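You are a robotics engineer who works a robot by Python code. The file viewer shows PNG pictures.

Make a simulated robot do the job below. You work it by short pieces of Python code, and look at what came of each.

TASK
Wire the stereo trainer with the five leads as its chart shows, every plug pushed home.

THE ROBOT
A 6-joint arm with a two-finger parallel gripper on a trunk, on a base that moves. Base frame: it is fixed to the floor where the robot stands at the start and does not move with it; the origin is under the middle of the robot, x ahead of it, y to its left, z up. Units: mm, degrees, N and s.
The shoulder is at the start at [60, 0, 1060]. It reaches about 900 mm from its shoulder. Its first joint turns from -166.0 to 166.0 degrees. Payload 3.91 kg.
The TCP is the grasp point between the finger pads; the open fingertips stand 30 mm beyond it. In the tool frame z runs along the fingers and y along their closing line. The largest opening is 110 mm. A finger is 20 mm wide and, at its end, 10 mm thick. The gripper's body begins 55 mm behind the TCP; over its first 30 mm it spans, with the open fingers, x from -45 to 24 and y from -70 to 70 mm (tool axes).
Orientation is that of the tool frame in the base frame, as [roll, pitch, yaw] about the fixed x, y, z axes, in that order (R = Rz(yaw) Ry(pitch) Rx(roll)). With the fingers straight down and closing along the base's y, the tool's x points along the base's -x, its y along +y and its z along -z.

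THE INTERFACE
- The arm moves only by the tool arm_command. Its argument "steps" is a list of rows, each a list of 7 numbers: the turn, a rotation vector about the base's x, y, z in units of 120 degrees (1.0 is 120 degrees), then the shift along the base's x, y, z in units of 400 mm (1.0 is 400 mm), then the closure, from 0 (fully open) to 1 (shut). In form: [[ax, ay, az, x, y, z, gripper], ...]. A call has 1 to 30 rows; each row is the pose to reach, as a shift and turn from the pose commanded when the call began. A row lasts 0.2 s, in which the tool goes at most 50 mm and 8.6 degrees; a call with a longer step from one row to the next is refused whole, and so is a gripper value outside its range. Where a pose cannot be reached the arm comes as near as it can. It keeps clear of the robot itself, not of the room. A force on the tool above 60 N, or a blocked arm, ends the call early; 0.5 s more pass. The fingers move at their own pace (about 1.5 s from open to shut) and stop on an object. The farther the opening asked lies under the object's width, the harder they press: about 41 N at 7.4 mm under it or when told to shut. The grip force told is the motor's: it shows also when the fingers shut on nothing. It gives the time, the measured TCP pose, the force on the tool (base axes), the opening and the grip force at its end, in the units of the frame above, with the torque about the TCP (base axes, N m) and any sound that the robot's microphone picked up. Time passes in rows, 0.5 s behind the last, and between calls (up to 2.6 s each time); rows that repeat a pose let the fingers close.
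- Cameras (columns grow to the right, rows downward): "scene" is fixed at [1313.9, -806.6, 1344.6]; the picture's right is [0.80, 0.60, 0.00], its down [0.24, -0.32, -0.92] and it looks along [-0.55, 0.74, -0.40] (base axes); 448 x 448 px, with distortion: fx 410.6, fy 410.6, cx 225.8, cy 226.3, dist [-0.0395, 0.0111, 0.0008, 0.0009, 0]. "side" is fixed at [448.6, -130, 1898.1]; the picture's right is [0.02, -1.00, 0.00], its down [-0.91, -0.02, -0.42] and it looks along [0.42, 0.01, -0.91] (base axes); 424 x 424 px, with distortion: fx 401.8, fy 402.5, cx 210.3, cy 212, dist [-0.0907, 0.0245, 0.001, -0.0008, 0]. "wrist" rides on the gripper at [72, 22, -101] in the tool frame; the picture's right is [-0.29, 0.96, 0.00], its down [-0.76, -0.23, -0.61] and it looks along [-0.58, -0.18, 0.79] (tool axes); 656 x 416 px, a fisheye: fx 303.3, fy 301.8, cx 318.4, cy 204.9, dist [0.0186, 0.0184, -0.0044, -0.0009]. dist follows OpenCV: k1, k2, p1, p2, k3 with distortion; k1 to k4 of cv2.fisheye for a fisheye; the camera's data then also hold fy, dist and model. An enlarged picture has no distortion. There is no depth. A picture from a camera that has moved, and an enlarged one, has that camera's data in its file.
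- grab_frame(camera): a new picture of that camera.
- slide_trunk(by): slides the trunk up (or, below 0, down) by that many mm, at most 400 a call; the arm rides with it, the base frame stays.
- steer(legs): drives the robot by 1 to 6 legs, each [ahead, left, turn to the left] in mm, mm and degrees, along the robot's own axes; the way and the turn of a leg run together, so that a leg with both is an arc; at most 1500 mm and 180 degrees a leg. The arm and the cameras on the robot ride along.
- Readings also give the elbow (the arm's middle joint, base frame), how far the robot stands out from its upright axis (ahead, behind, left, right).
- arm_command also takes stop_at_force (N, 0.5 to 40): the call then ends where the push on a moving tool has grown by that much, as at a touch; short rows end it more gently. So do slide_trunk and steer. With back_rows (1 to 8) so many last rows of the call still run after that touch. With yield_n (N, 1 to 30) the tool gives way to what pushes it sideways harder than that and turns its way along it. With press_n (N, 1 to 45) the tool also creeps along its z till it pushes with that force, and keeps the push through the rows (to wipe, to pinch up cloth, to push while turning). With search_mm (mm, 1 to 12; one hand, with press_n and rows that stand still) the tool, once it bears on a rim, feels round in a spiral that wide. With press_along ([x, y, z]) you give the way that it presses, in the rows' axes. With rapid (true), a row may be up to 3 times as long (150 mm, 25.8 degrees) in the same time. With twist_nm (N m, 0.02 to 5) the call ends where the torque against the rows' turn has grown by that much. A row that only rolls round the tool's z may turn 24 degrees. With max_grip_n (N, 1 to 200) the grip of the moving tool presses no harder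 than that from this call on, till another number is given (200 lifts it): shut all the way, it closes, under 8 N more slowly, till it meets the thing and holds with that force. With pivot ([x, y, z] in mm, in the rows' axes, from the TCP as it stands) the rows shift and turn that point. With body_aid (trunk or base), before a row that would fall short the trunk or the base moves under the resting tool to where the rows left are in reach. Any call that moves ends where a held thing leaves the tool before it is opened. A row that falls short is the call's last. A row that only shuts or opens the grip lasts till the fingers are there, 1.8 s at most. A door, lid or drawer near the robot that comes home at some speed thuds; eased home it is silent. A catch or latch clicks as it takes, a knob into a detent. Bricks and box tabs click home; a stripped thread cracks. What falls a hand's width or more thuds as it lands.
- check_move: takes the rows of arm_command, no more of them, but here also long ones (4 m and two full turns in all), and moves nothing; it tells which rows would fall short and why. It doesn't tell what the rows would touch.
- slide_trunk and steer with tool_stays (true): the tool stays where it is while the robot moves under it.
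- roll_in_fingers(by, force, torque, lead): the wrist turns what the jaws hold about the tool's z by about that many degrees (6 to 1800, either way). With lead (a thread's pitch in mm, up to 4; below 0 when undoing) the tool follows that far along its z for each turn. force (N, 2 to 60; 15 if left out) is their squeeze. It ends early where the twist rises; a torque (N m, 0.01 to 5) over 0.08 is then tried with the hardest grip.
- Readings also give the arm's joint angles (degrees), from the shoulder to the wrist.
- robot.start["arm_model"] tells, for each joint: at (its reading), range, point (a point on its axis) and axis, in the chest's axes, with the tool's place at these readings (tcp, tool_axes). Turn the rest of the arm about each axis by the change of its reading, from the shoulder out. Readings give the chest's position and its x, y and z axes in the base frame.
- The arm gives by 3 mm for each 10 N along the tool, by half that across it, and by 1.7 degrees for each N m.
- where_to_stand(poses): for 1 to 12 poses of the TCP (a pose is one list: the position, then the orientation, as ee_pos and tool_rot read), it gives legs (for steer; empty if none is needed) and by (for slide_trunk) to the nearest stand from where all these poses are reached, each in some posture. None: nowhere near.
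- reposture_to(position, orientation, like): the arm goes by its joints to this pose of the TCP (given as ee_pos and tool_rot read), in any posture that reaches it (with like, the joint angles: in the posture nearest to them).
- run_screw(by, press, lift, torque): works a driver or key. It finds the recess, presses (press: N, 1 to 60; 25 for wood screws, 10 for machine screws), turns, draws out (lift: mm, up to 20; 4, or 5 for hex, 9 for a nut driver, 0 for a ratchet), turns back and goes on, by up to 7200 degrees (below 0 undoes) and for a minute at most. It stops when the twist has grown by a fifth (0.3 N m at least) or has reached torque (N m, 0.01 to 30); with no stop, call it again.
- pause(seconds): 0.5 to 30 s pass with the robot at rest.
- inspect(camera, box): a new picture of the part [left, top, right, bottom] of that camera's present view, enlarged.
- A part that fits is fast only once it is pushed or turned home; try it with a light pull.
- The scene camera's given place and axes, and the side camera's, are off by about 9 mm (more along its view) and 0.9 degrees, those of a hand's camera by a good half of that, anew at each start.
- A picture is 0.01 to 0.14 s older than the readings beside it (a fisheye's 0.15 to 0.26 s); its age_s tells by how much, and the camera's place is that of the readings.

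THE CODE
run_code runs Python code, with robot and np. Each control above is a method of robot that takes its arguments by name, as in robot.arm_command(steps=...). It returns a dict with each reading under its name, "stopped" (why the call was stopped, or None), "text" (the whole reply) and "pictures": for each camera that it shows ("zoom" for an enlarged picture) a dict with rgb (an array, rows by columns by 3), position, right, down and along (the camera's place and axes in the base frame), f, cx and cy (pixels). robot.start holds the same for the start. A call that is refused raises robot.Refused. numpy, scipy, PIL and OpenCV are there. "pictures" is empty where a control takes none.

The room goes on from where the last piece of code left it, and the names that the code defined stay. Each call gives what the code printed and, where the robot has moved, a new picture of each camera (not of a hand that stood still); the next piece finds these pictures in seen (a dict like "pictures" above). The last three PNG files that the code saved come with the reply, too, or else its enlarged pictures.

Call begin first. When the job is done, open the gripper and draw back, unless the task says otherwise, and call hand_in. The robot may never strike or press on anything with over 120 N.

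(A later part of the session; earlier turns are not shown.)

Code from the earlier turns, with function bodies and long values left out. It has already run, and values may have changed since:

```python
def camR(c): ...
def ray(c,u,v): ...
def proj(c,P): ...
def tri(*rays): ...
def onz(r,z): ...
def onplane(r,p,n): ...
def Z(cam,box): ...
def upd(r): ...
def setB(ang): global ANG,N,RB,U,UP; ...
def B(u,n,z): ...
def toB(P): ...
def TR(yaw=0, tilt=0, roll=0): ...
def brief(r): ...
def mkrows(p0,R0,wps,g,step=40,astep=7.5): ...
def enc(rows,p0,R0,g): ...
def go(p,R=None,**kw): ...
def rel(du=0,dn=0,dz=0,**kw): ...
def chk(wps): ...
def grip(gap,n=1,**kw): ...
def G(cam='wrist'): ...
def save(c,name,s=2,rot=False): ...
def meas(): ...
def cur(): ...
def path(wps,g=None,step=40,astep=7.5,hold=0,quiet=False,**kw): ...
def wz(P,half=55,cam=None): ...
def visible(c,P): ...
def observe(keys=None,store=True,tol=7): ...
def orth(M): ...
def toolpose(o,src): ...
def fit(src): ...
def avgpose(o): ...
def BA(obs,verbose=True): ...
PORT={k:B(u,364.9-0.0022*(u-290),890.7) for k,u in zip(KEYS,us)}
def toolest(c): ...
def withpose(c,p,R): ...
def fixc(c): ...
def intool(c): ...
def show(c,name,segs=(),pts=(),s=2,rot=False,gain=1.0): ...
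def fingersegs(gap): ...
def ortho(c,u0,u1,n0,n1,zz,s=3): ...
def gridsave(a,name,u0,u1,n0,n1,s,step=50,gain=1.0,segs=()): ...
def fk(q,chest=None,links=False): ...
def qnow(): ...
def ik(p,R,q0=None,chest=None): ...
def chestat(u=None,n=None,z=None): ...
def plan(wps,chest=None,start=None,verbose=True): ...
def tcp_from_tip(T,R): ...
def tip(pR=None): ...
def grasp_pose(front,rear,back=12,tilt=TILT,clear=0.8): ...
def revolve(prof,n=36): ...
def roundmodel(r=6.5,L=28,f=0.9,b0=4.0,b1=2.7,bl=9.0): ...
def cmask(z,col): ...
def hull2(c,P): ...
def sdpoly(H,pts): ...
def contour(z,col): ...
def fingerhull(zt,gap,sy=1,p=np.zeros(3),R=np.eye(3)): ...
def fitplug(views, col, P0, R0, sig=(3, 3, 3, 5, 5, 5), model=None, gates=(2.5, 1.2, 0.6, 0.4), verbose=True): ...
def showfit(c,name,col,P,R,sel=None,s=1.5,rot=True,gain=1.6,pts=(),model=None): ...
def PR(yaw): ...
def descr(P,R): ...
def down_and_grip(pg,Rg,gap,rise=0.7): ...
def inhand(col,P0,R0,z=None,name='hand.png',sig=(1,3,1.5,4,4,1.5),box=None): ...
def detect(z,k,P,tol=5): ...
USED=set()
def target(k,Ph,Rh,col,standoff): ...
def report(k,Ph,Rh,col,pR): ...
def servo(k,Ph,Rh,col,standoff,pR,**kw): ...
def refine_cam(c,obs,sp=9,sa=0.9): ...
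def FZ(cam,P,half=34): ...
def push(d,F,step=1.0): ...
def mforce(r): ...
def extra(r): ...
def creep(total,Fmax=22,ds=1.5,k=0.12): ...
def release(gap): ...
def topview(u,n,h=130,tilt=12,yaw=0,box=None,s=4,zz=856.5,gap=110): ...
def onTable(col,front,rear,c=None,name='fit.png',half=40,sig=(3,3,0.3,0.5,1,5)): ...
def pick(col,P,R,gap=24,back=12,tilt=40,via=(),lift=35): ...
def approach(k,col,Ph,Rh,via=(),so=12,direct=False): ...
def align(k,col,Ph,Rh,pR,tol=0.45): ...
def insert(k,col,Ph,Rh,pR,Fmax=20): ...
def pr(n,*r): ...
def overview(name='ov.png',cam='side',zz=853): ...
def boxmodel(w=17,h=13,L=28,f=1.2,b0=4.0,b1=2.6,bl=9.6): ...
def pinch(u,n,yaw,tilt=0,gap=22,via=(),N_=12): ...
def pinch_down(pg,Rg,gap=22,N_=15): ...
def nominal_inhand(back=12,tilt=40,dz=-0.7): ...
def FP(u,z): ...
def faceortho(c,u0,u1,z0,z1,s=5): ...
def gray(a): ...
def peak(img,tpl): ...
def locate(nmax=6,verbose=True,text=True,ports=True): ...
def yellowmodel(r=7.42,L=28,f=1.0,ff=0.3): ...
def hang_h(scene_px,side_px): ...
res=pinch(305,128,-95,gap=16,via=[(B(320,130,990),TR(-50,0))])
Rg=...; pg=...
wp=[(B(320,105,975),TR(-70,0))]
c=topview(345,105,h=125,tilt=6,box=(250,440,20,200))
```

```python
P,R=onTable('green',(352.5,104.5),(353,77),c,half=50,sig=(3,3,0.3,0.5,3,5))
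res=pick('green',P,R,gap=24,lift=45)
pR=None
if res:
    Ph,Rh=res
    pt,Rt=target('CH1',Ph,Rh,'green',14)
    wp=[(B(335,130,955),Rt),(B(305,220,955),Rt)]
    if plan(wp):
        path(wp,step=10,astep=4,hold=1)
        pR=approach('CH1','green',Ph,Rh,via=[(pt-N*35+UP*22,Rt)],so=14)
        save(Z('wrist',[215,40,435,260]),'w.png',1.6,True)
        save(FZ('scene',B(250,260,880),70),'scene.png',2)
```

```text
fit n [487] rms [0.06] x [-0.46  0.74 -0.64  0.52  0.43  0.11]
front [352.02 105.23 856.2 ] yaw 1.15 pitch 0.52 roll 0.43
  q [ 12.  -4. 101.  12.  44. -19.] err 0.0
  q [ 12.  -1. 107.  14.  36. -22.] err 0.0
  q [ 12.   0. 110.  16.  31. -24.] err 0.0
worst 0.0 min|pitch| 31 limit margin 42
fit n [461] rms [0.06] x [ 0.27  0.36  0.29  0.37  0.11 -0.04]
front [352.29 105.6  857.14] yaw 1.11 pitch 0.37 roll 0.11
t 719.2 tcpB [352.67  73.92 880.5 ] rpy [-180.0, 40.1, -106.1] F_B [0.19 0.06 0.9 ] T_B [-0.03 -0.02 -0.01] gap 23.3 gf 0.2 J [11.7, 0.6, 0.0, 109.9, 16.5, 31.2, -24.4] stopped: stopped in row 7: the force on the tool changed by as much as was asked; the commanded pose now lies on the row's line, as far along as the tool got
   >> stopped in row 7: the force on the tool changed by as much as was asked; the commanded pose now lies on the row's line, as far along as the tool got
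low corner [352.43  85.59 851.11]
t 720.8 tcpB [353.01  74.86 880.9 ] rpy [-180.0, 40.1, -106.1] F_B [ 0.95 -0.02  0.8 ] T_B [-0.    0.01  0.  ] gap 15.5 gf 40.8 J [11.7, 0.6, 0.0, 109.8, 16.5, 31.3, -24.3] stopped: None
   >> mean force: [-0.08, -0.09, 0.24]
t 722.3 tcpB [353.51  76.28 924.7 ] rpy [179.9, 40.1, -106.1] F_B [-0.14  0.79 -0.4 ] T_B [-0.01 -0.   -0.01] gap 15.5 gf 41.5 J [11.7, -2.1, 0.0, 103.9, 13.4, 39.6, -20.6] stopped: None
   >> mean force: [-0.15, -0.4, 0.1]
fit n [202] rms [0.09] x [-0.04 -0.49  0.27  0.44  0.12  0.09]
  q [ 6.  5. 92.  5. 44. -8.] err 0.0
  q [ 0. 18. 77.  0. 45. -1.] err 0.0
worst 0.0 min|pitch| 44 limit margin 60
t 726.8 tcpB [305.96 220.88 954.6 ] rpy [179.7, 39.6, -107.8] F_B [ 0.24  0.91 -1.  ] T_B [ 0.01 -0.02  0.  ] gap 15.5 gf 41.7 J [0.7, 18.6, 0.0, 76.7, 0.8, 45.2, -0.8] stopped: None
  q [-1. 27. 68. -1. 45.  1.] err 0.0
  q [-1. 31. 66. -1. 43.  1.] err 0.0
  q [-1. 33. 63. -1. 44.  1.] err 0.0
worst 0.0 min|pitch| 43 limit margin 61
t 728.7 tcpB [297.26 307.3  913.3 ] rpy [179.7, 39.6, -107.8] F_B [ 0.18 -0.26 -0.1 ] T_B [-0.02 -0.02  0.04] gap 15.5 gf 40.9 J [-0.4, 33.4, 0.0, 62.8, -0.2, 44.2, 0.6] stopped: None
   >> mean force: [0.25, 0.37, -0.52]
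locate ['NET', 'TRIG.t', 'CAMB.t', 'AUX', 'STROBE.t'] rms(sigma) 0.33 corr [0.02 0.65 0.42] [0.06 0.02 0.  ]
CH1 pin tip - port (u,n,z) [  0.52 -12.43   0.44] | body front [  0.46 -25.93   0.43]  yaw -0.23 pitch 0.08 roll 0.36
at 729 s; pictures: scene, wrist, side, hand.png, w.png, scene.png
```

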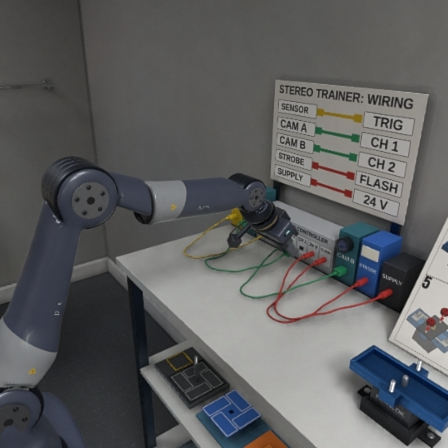

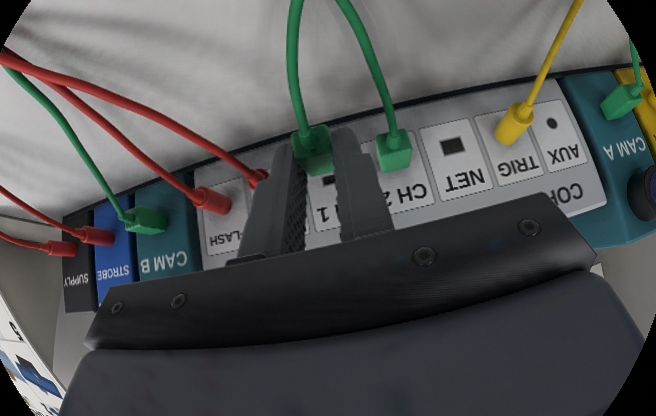

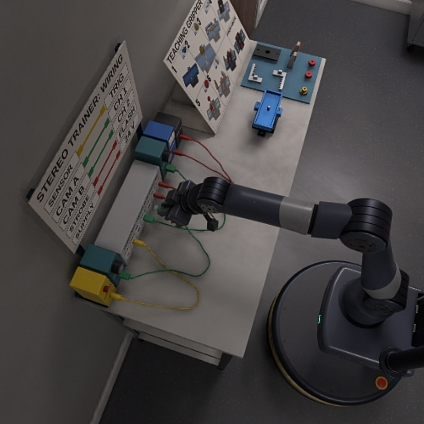

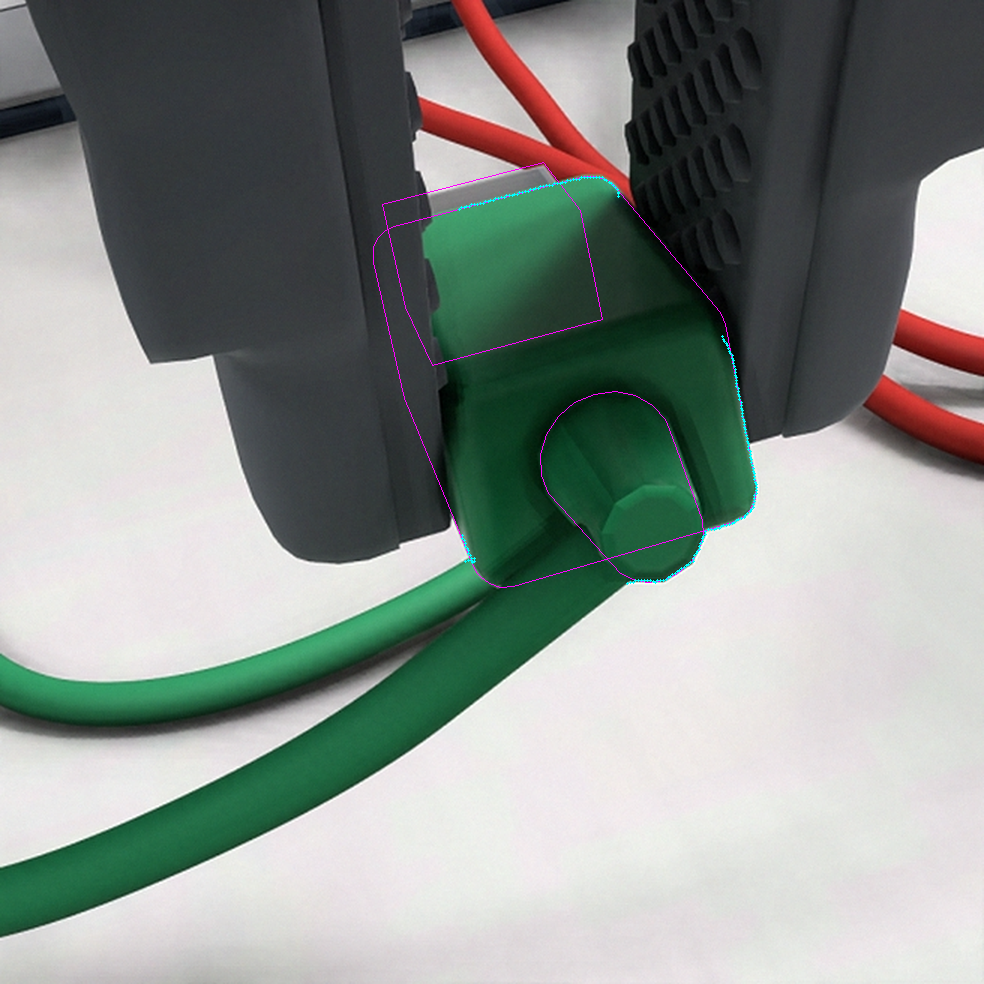

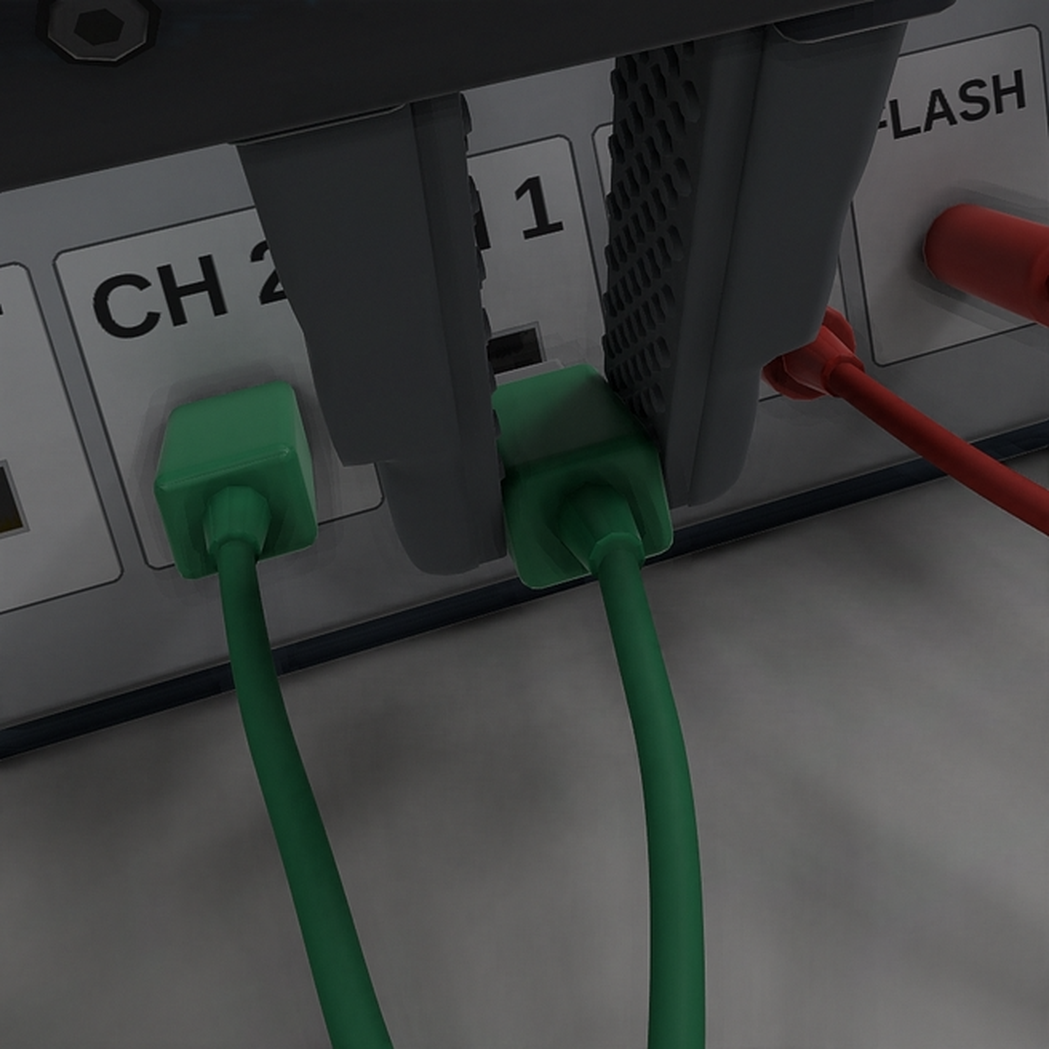

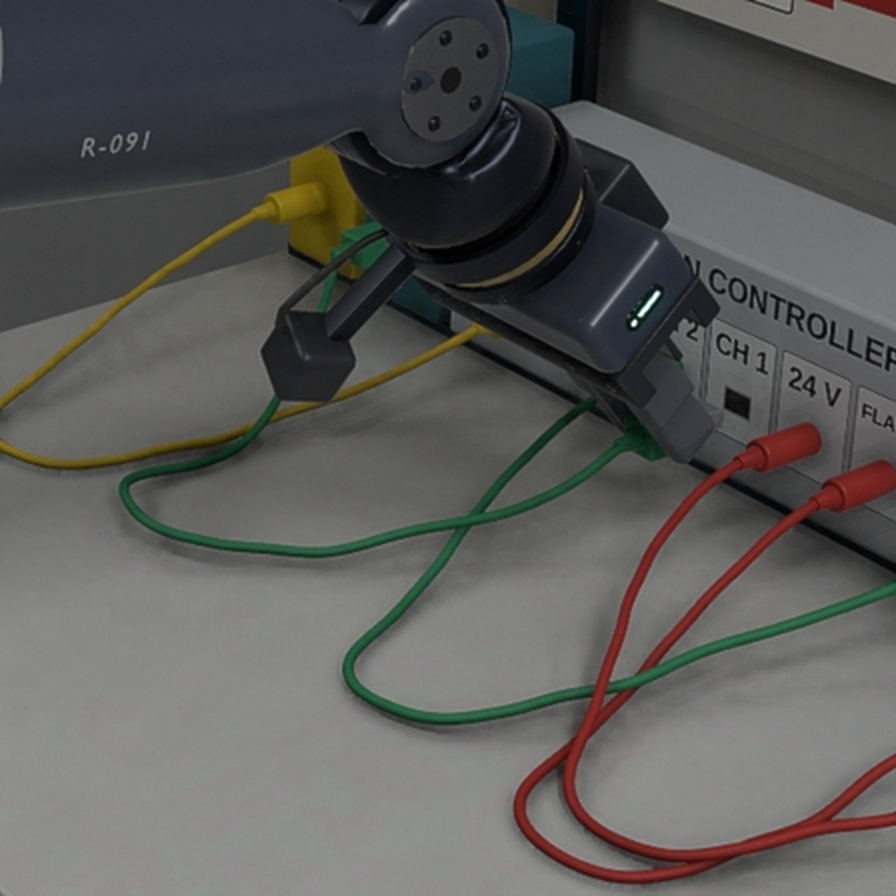

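```python
pR=align('CH1','green',Ph,Rh,pR,tol=0.6)
print(pR is not None)
if pR:
    ok=insert('CH1','green',Ph,Rh,pR,Fmax=24); print(ok)
```

```text
CH1 pin tip - port (u,n,z) [ 0.92 -4.01  0.  ] | body front [  0.88 -17.51   0.  ]  yaw -0.15 pitch -0.01 roll -0.36
CH1 pin tip - port (u,n,z) [-0.07 -3.54 -0.78] | body front [ -0.11 -17.04  -0.74]  yaw -0.14 pitch -0.18 roll 0.31
CH1 pin tip - port (u,n,z) [ 0.09 -3.26 -0.42] | body front [  0.05 -16.76  -0.47]  yaw -0.17 pitch 0.22 roll -0.01
True
CH1 pin tip - port (u,n,z) [ 0.09 -3.26 -0.42] | body front [  0.05 -16.76  -0.47]  yaw -0.17 pitch 0.22 roll -0.01
F [ 0.07 -0.12 -0.11] []
  +3.0 tip [296.64 343.91 889.92] F [-0.25 -2.85 -0.57] gap 15.5 []
  +6.0 tip [296.96 346.94 890.32] F [-0.67 -3.99 -1.44] gap 15.5 []
  +7.5 tip [296.99 348.52 890.72] F [-0.2  -6.08  0.28] gap 15.5 []
  +9.0 tip [296.99 348.76 890.75] F [ 0.45 -7.88 -1.12] gap 15.5 []
  +10.5 tip [297.87 348.72 889.59] F [ 0.59 -9.88 -1.04] gap 15.5 []
  +12.0 tip [297.85 349.23 889.69] F [  0.63 -12.01  -1.09] gap 15.5 []
  +13.5 tip [297.94 352.32 889.19] F [-0.51 -9.27  0.44] gap 15.5 ['heard: snap']
  +15.0 tip [297.53 354.8  890.69] F [ 0.48 -9.5   0.58] gap 15.5 []
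  +16.5 tip [297.46 354.92 890.85] F [  2.25 -13.48  -0.92] gap 15.5 []
  +18.0 tip [297.51 354.97 890.99] F [ -0.17 -18.51  -1.59] gap 15.5 []
CH1 pin tip - port (u,n,z) [ 0.26 13.98 -0.01] | body front [0.21 0.48 0.2 ]  yaw -0.20 pitch -0.89 roll -0.01
True
at 746 s; pictures: scene, wrist, side, 1051_zoom.png, 1052_zoom.png, 1053_zoom.png
```

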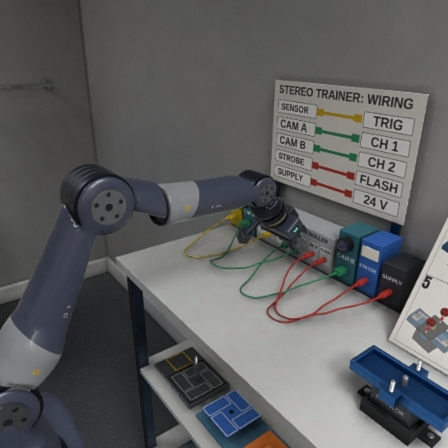

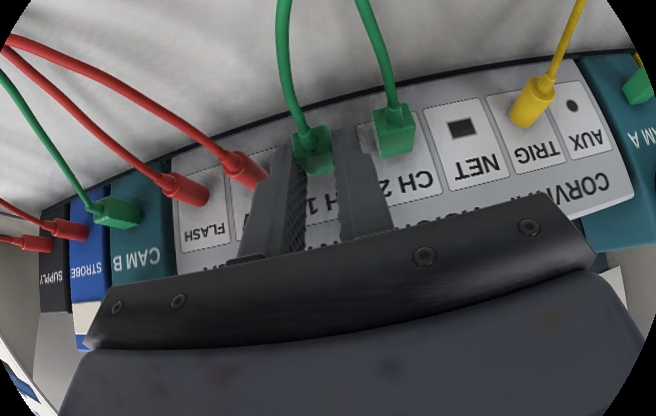

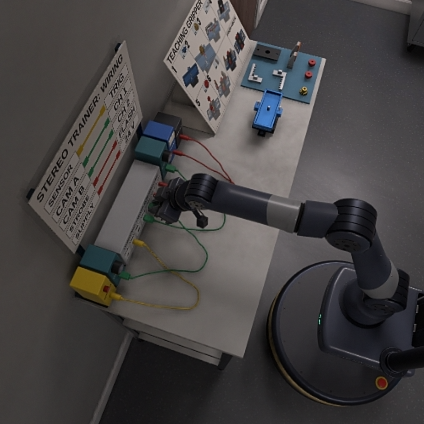

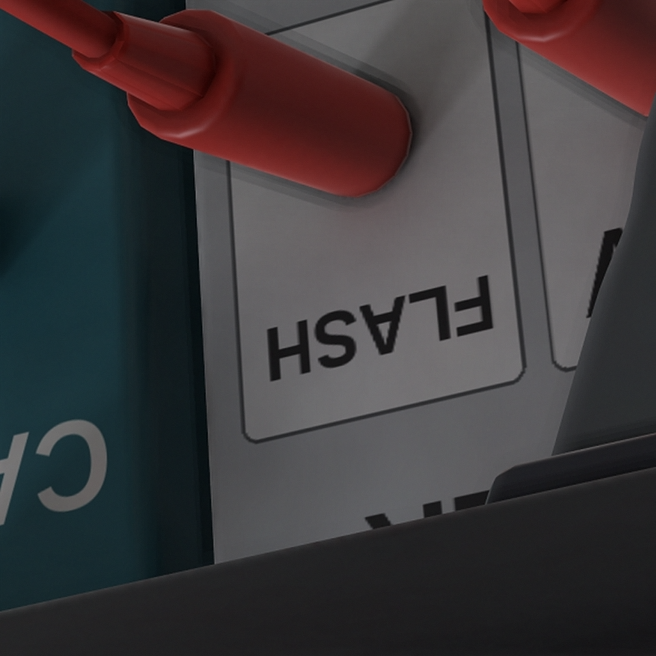

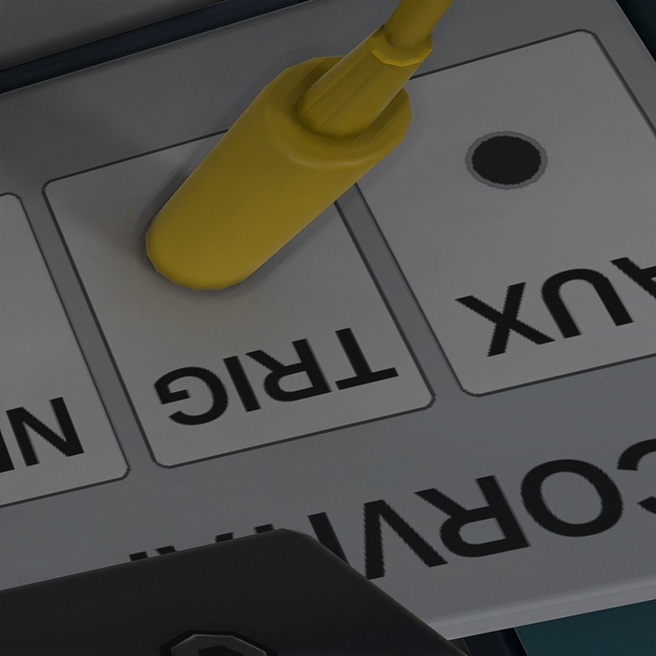

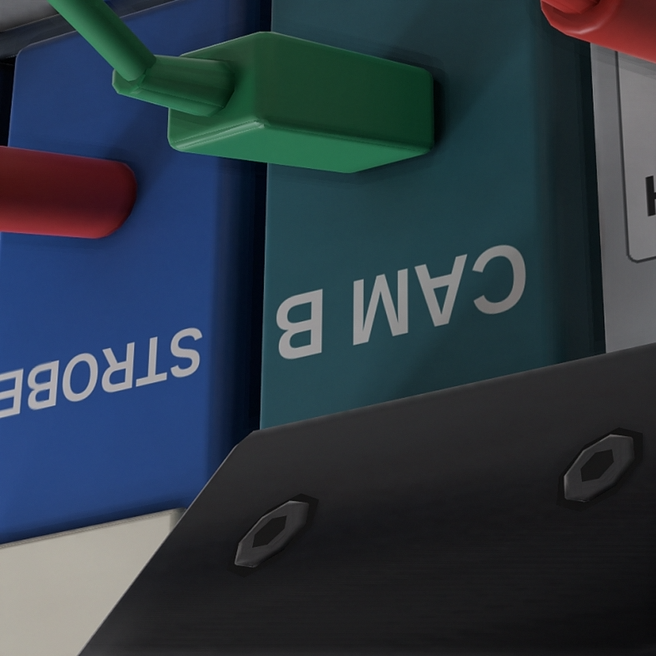

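```python
release(22.5); USED.add('CH1')
```

```text
  unload [ 0.02 -5.46 -1.03]
  unload [ 1.89 -0.93 -1.09]
t 749.1 tcpB [296.29 334.96 913.8 ] rpy [-179.7, 39.7, -107.0] F_B [ 0.17 -0.89  0.2 ] T_B [0.02 0.01 0.03] gap 22.8 gf 0.1 J [-0.6, 37.8, 0.0, 56.0, -0.5, 46.6, 0.4] stopped: None
   >> mean force: [0.49, -0.52, -0.13]
t 751.7 tcpB [296.93 305.   958.4 ] rpy [-179.6, 39.6, -107.0] F_B [-0.44  0.07 -0.5 ] T_B [-0.03 -0.01 -0.02] gap 22.8 gf 0.1 J [-0.4, 31.9, 0.0, 57.5, -0.3, 51.0, 0.1] stopped: None
at 752 s; pictures: scene, wrist, side
```

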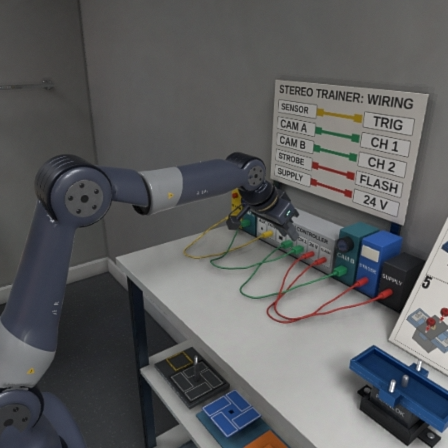

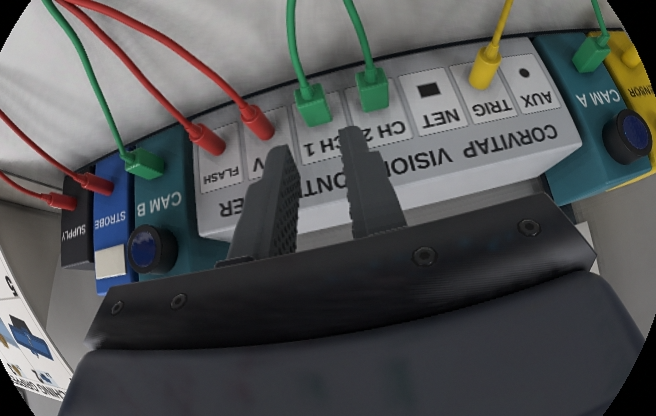

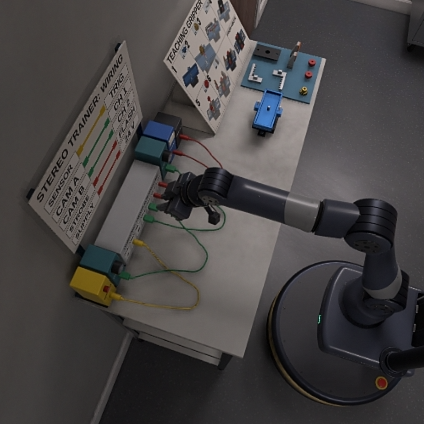

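```python
go(B(300,200,1060),TR(0,35))
grip(110,3)
from PIL import Image
def sv(z,name,gain=1.4):
    Image.fromarray(np.clip(z['rgb'].astype(float)*gain,0,255).astype(np.uint8)).save(name)
r=robot.inspect(camera='scene',box=[170,170,430,350]); sv(r['pictures']['zoom'],'f_scene.png',1.2)
r=robot.inspect(camera='side',box=[60,100,270,330]); sv(r['pictures']['zoom'],'f_side.png',1.6)
r=robot.inspect(camera='scene',box=[265,70,435,230]); sv(r['pictures']['zoom'],'f_chart.png',1.2)
```

```text
t 753.0 tcpB [ 301.28  200.25 1058.1 ] rpy [179.9, 34.9, -107.2] F_B [-0.35  0.1   0.5 ] T_B [-0.01 -0.01  0.02] gap 22.8 gf 0.0 J [0.2, 17.0, 0.0, 59.2, 0.5, 68.7, -0.5] stopped: None
t 754.7 tcpB [ 300.9   200.13 1057.8 ] rpy [179.9, 34.8, -107.2] F_B [0.  0.  0.8] T_B [ 0.05  0.01 -0.03] gap 109.6 gf 0.1 J [0.1, 17.3, 0.0, 58.8, 0.4, 69.1, -0.5] stopped: None
   >> mean force: [0.03, 0.28, -0.08]
at 755 s; pictures: scene, wrist, side, f_scene.png, f_side.png, f_chart.png
```

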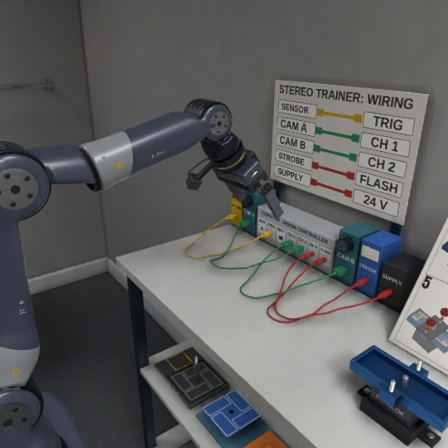

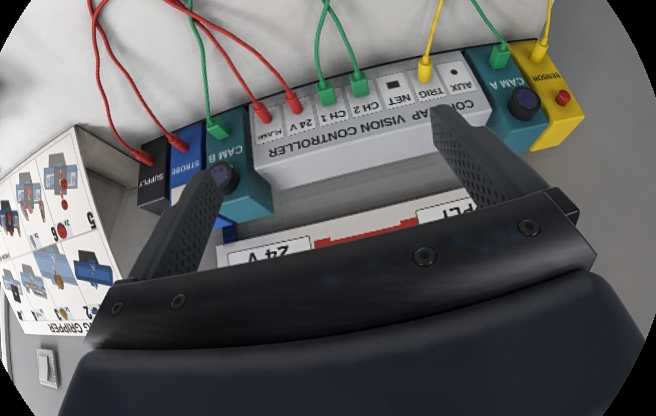

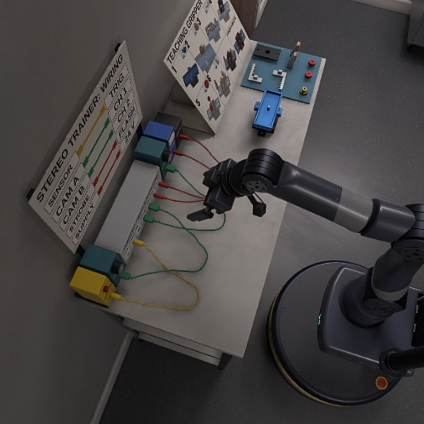

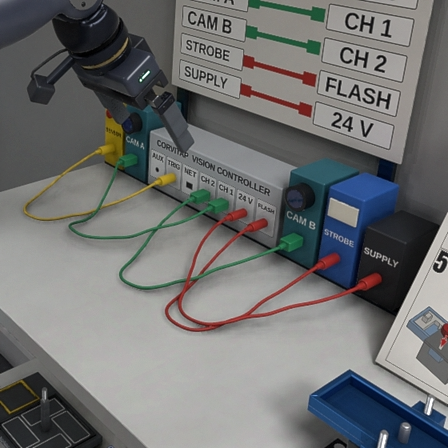

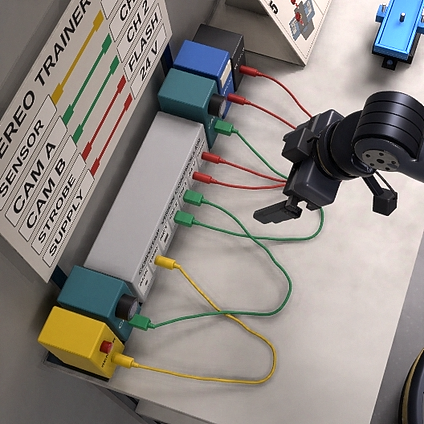

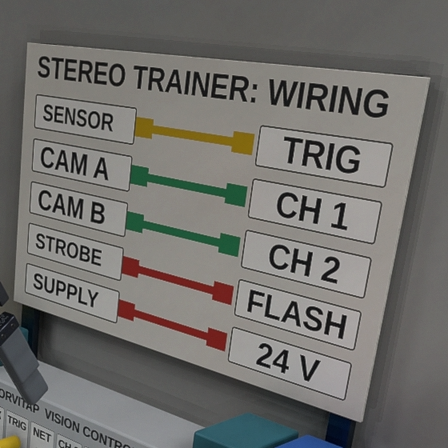

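```python
def zz(box,cam='wrist'):
    return robot.inspect(camera=cam,box=box)['pictures']['zoom']['rgb']
ims=[zz([115,110,235,200]),zz([240,60,380,150]),zz([400,20,580,120])]
ims=[np.array(Image.fromarray(i).rotate(180).resize((640,640))) for i in ims]
Image.fromarray(np.clip(np.hstack(ims[::-1]).astype(float)*1.5,0,255).astype(np.uint8)).save('f_plugs.png')
go(B(400,130,1060),TR(0,10))
r=robot.inspect(camera='scene',box=[255,262,335,332]); sv(r['pictures']['zoom'],'f_red_scene.png',1.2)
r=robot.grab_frame(camera='wrist'); sv(r['pictures']['wrist'],'f_w.png',1.0)
```

```text
t 756.0 tcpB [ 400.91  129.9  1057.7 ] rpy [179.6, 10.2, -107.0] F_B [ 0.2   0.69 -0.3 ] T_B [ 0.   -0.01  0.  ] gap 109.6 gf 0.0 J [13.5, 22.4, 0.0, 46.2, 2.8, 101.5, -13.2] stopped: None
at 756 s; pictures: scene, wrist, side, f_plugs.png, f_red_scene.png, f_w.png
```

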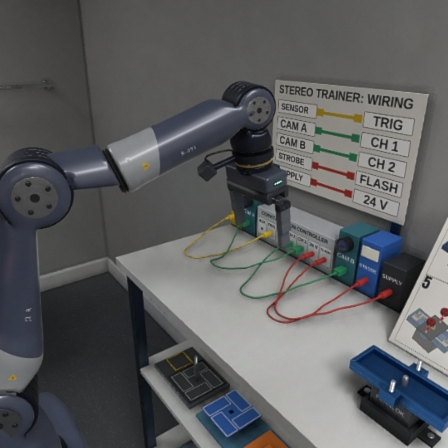

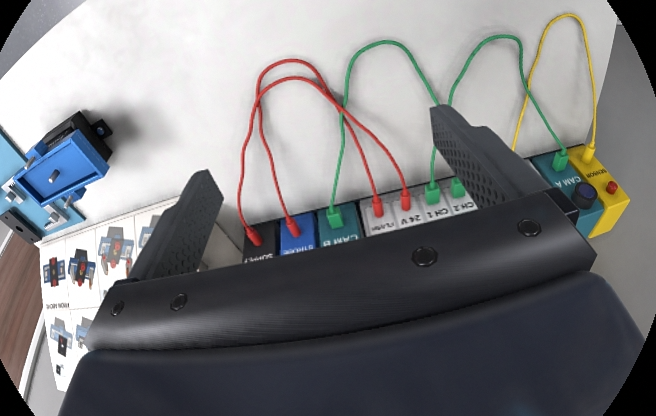

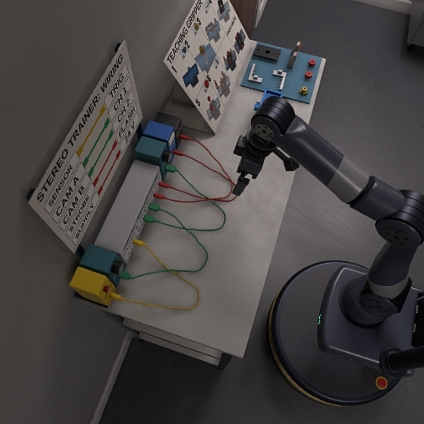

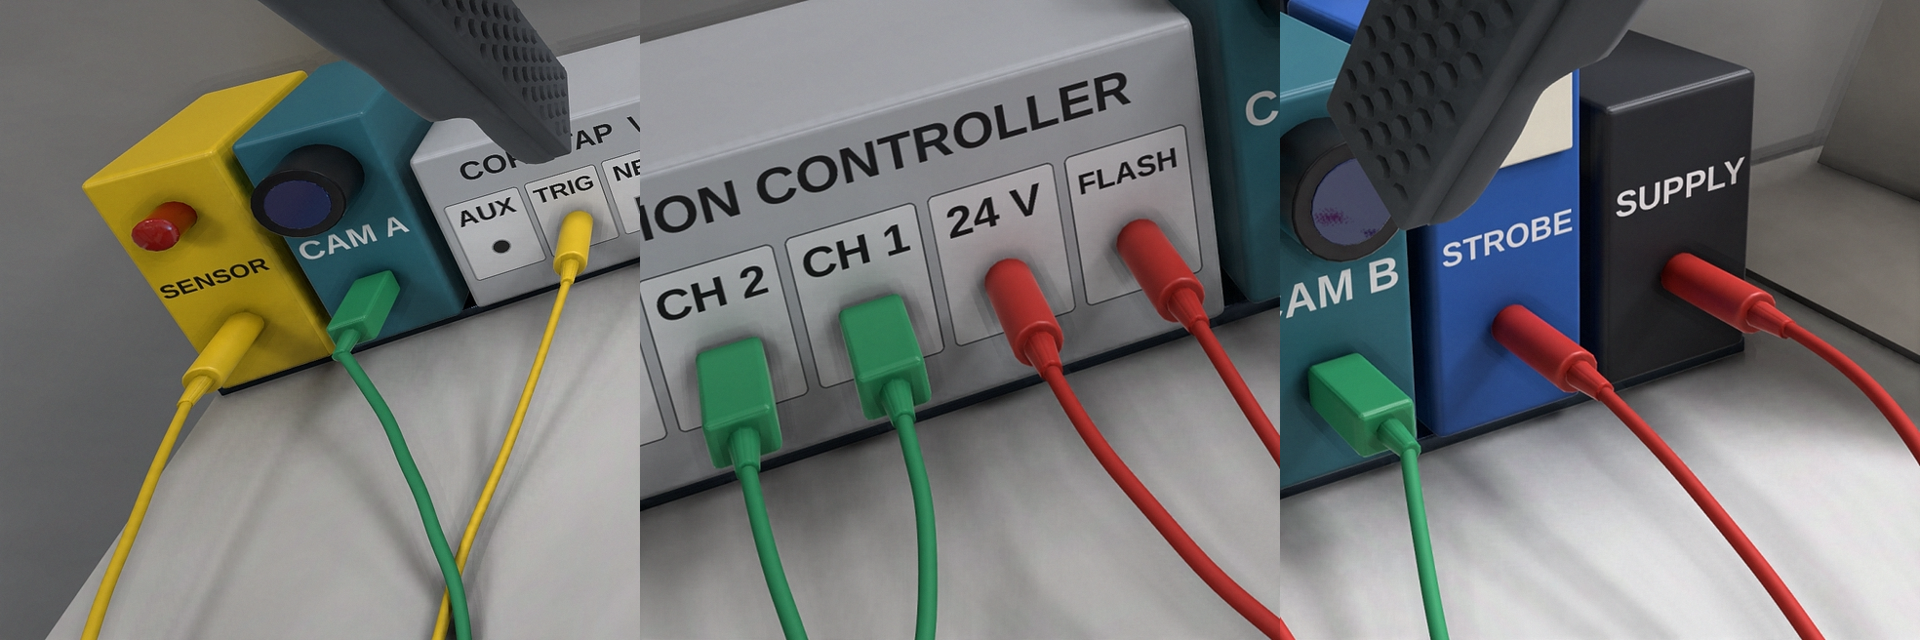

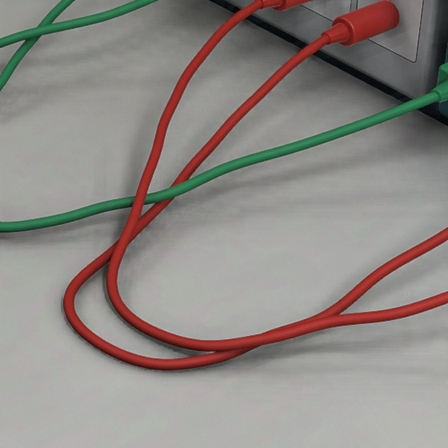

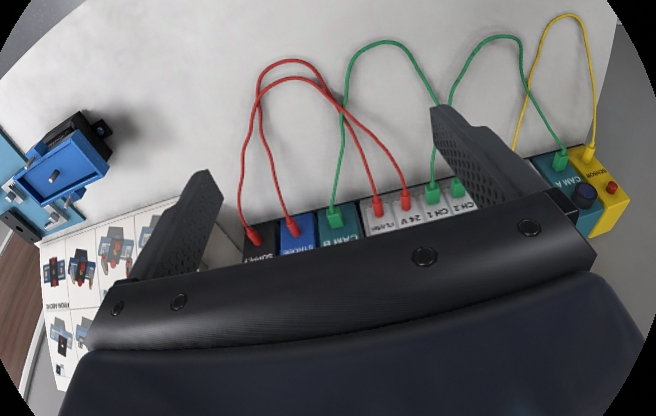

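```python
r=robot.inspect(camera='wrist',box=[225,40,425,250]); sv(r['pictures']['zoom'],'f_red_w.png',1.0)
tiles=[]
for k in ['SENSOR','CAMA','TRIG','CH2','CH1','24V','FLASH','CAMB','STROBE','SUPPLY']:
    z=FZ('side',PORT[k])
    im=Image.fromarray(np.clip(z['rgb'].astype(float)*2.0,0,255).astype(np.uint8)).resize((380,380))
    from PIL import ImageDraw
    ImageDraw.Draw(im).text((5,5),k,fill=(255,255,0))
    tiles.append(np.array(im))
Image.fromarray(np.vstack([np.hstack(tiles[:5]),np.hstack(tiles[5:])])).save('f_tiles.png')
```

```text
at 756 s; pictures: f_red_w.png, f_tiles.png
```

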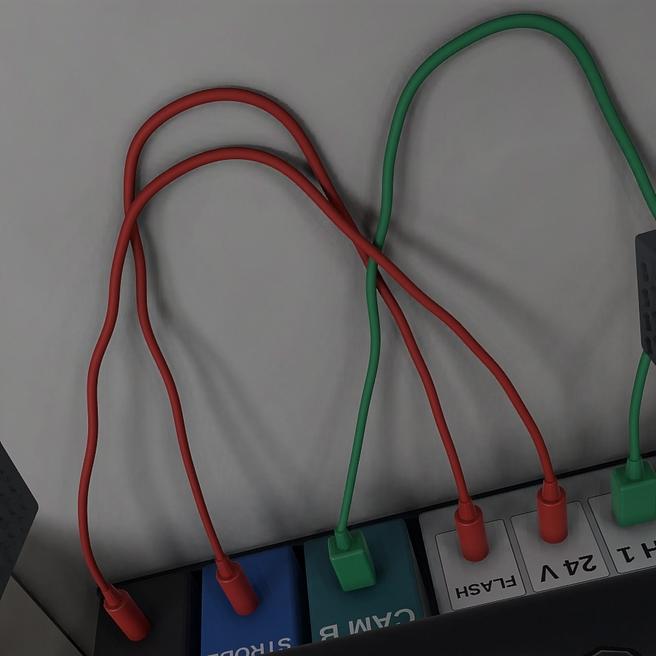

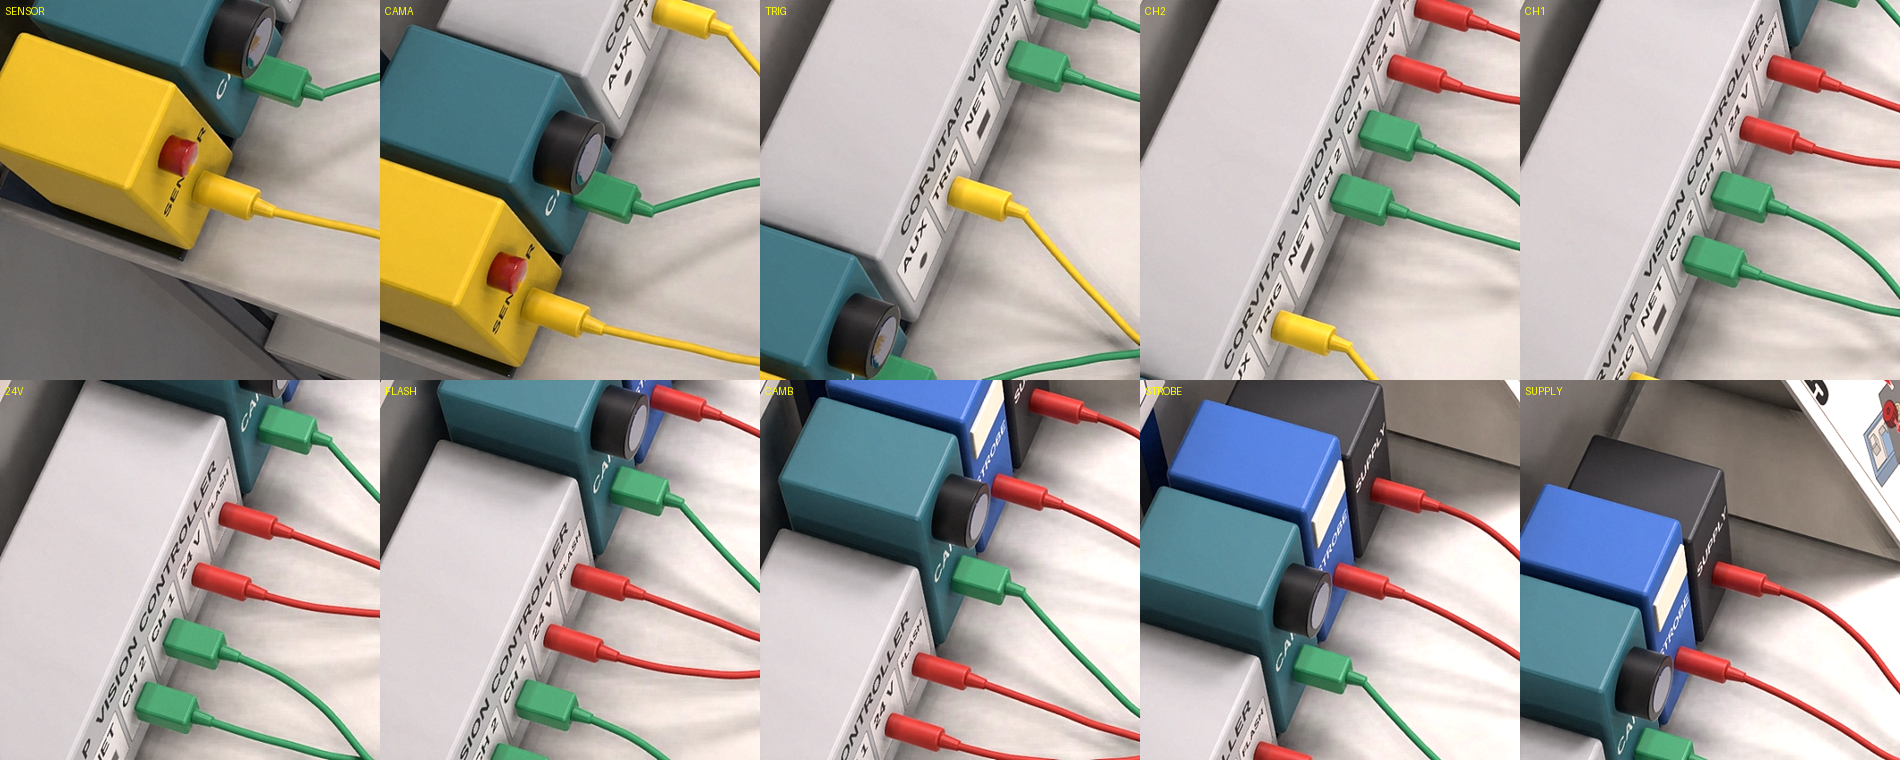

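```python
go(B(300,60,1120),TR(0,15))
robot.pause(seconds=2)
a=robot.grab_frame(camera='scene')['pictures']['scene']['rgb']; b=robot.grab_frame(camera='side')['pictures']['side']['rgb']
P0=robot.start['pictures'] if 'pictures' in robot.start else robot.start
a0=P0['scene']['rgb']; b0=P0['side']['rgb']
Image.fromarray(np.hstack([a0,a]).astype(np.uint8)).resize((1792,896),Image.LANCZOS).save('c1.png')
Image.fromarray(np.clip(np.hstack([b0,b])*1.4,0,255).astype(np.uint8)).resize((1696,848),Image.LANCZOS).save('c2.png')
```

```text
t 757.2 tcpB [ 299.39   60.36 1118.7 ] rpy [-179.9, 14.9, -107.5] F_B [-0.51 -0.05  0.  ] T_B [ 0.04  0.01 -0.02] gap 109.6 gf 0.1 J [-0.2, 8.9, 0.0, 52.5, -0.1, 103.6, 0.1] stopped: None
at 759 s; pictures: scene, wrist, side, c1.png, c2.png
```

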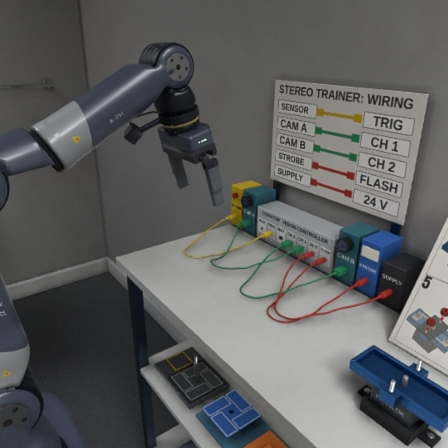

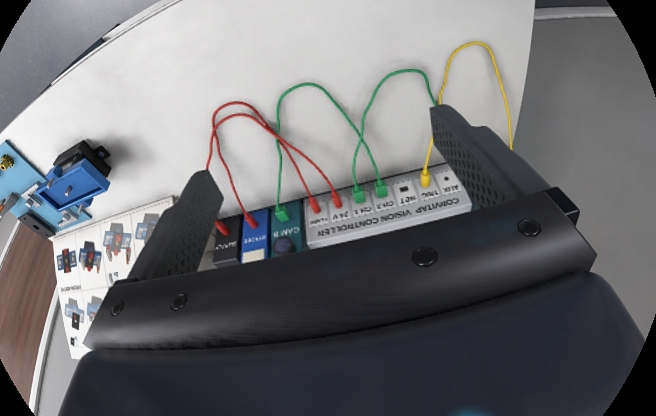

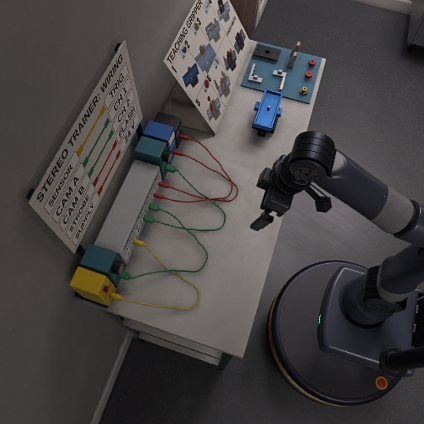

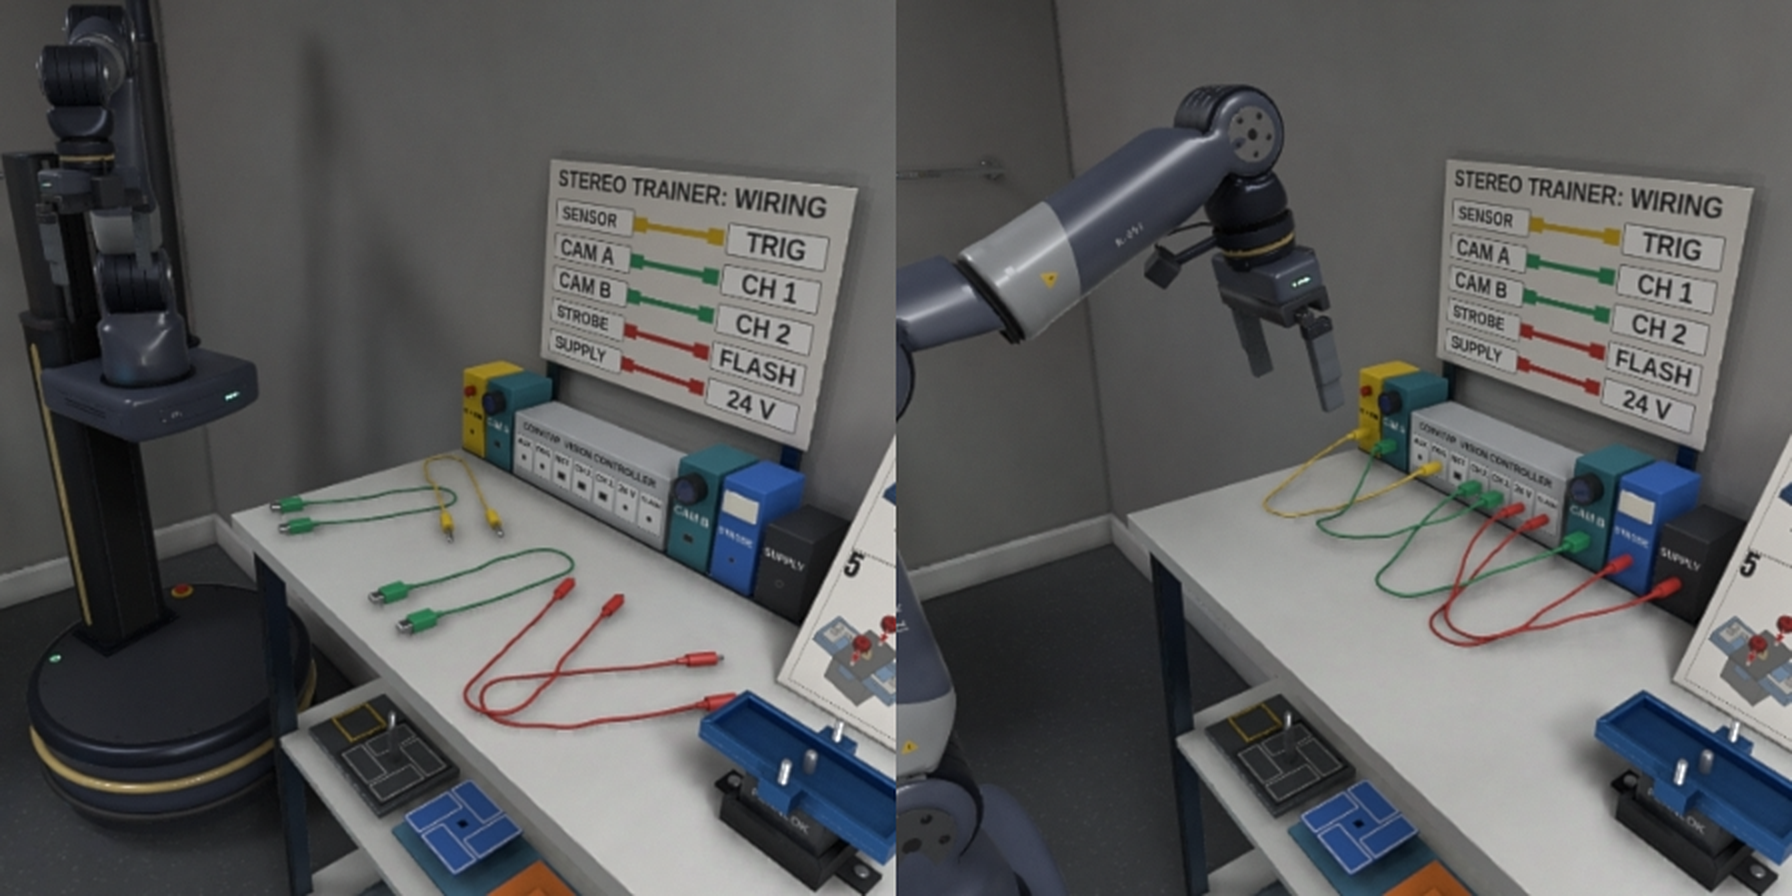

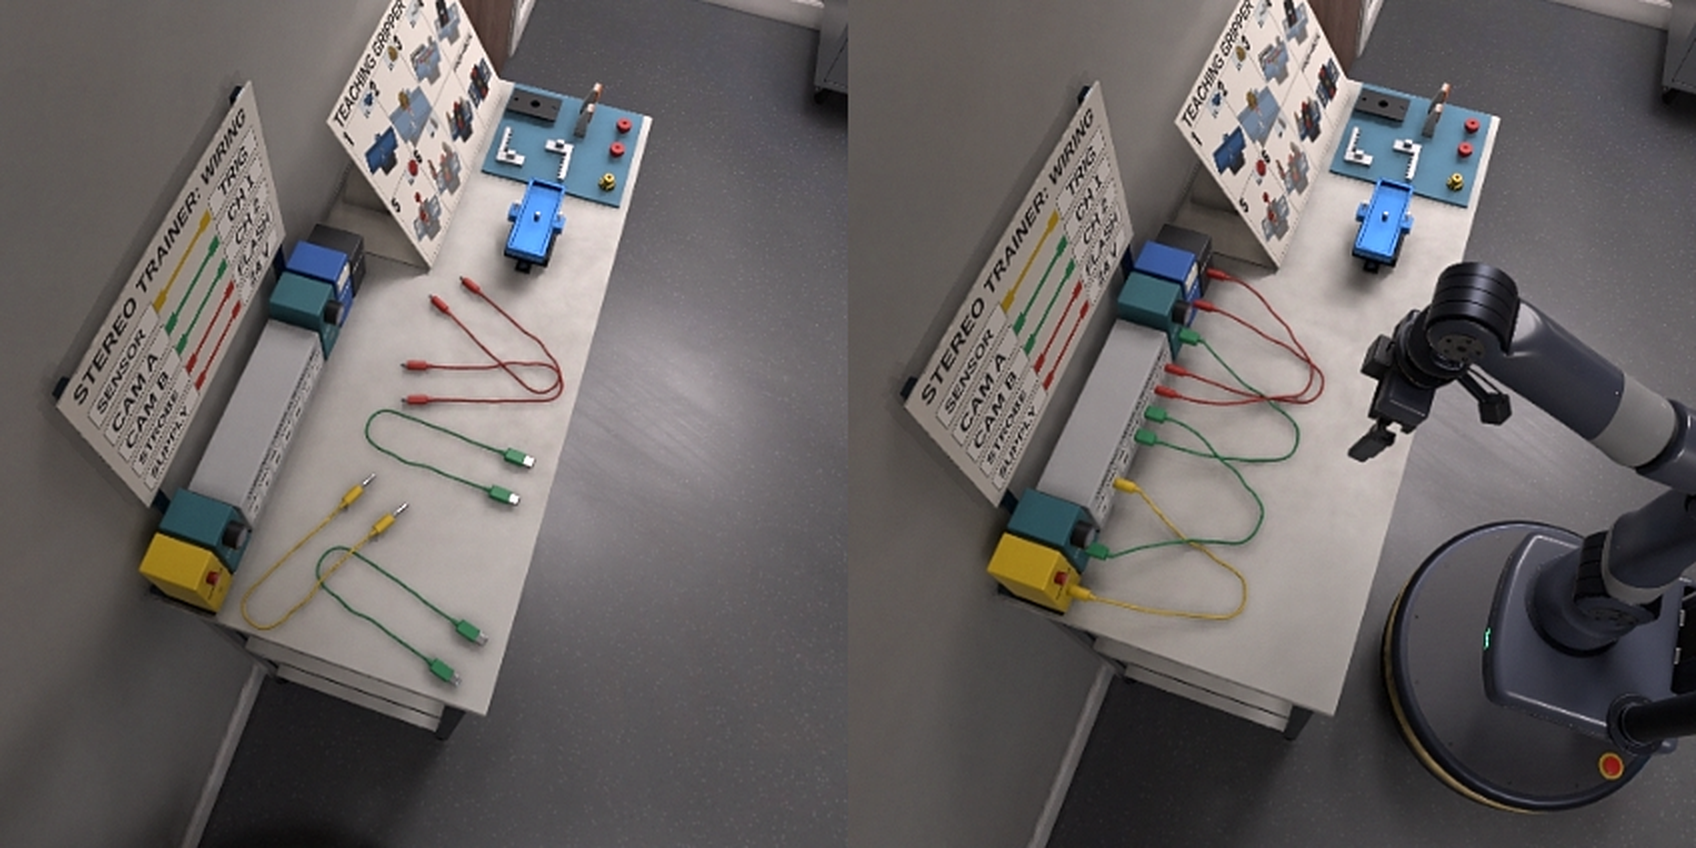

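Request:
hand_in()

```text
Handed in.
```

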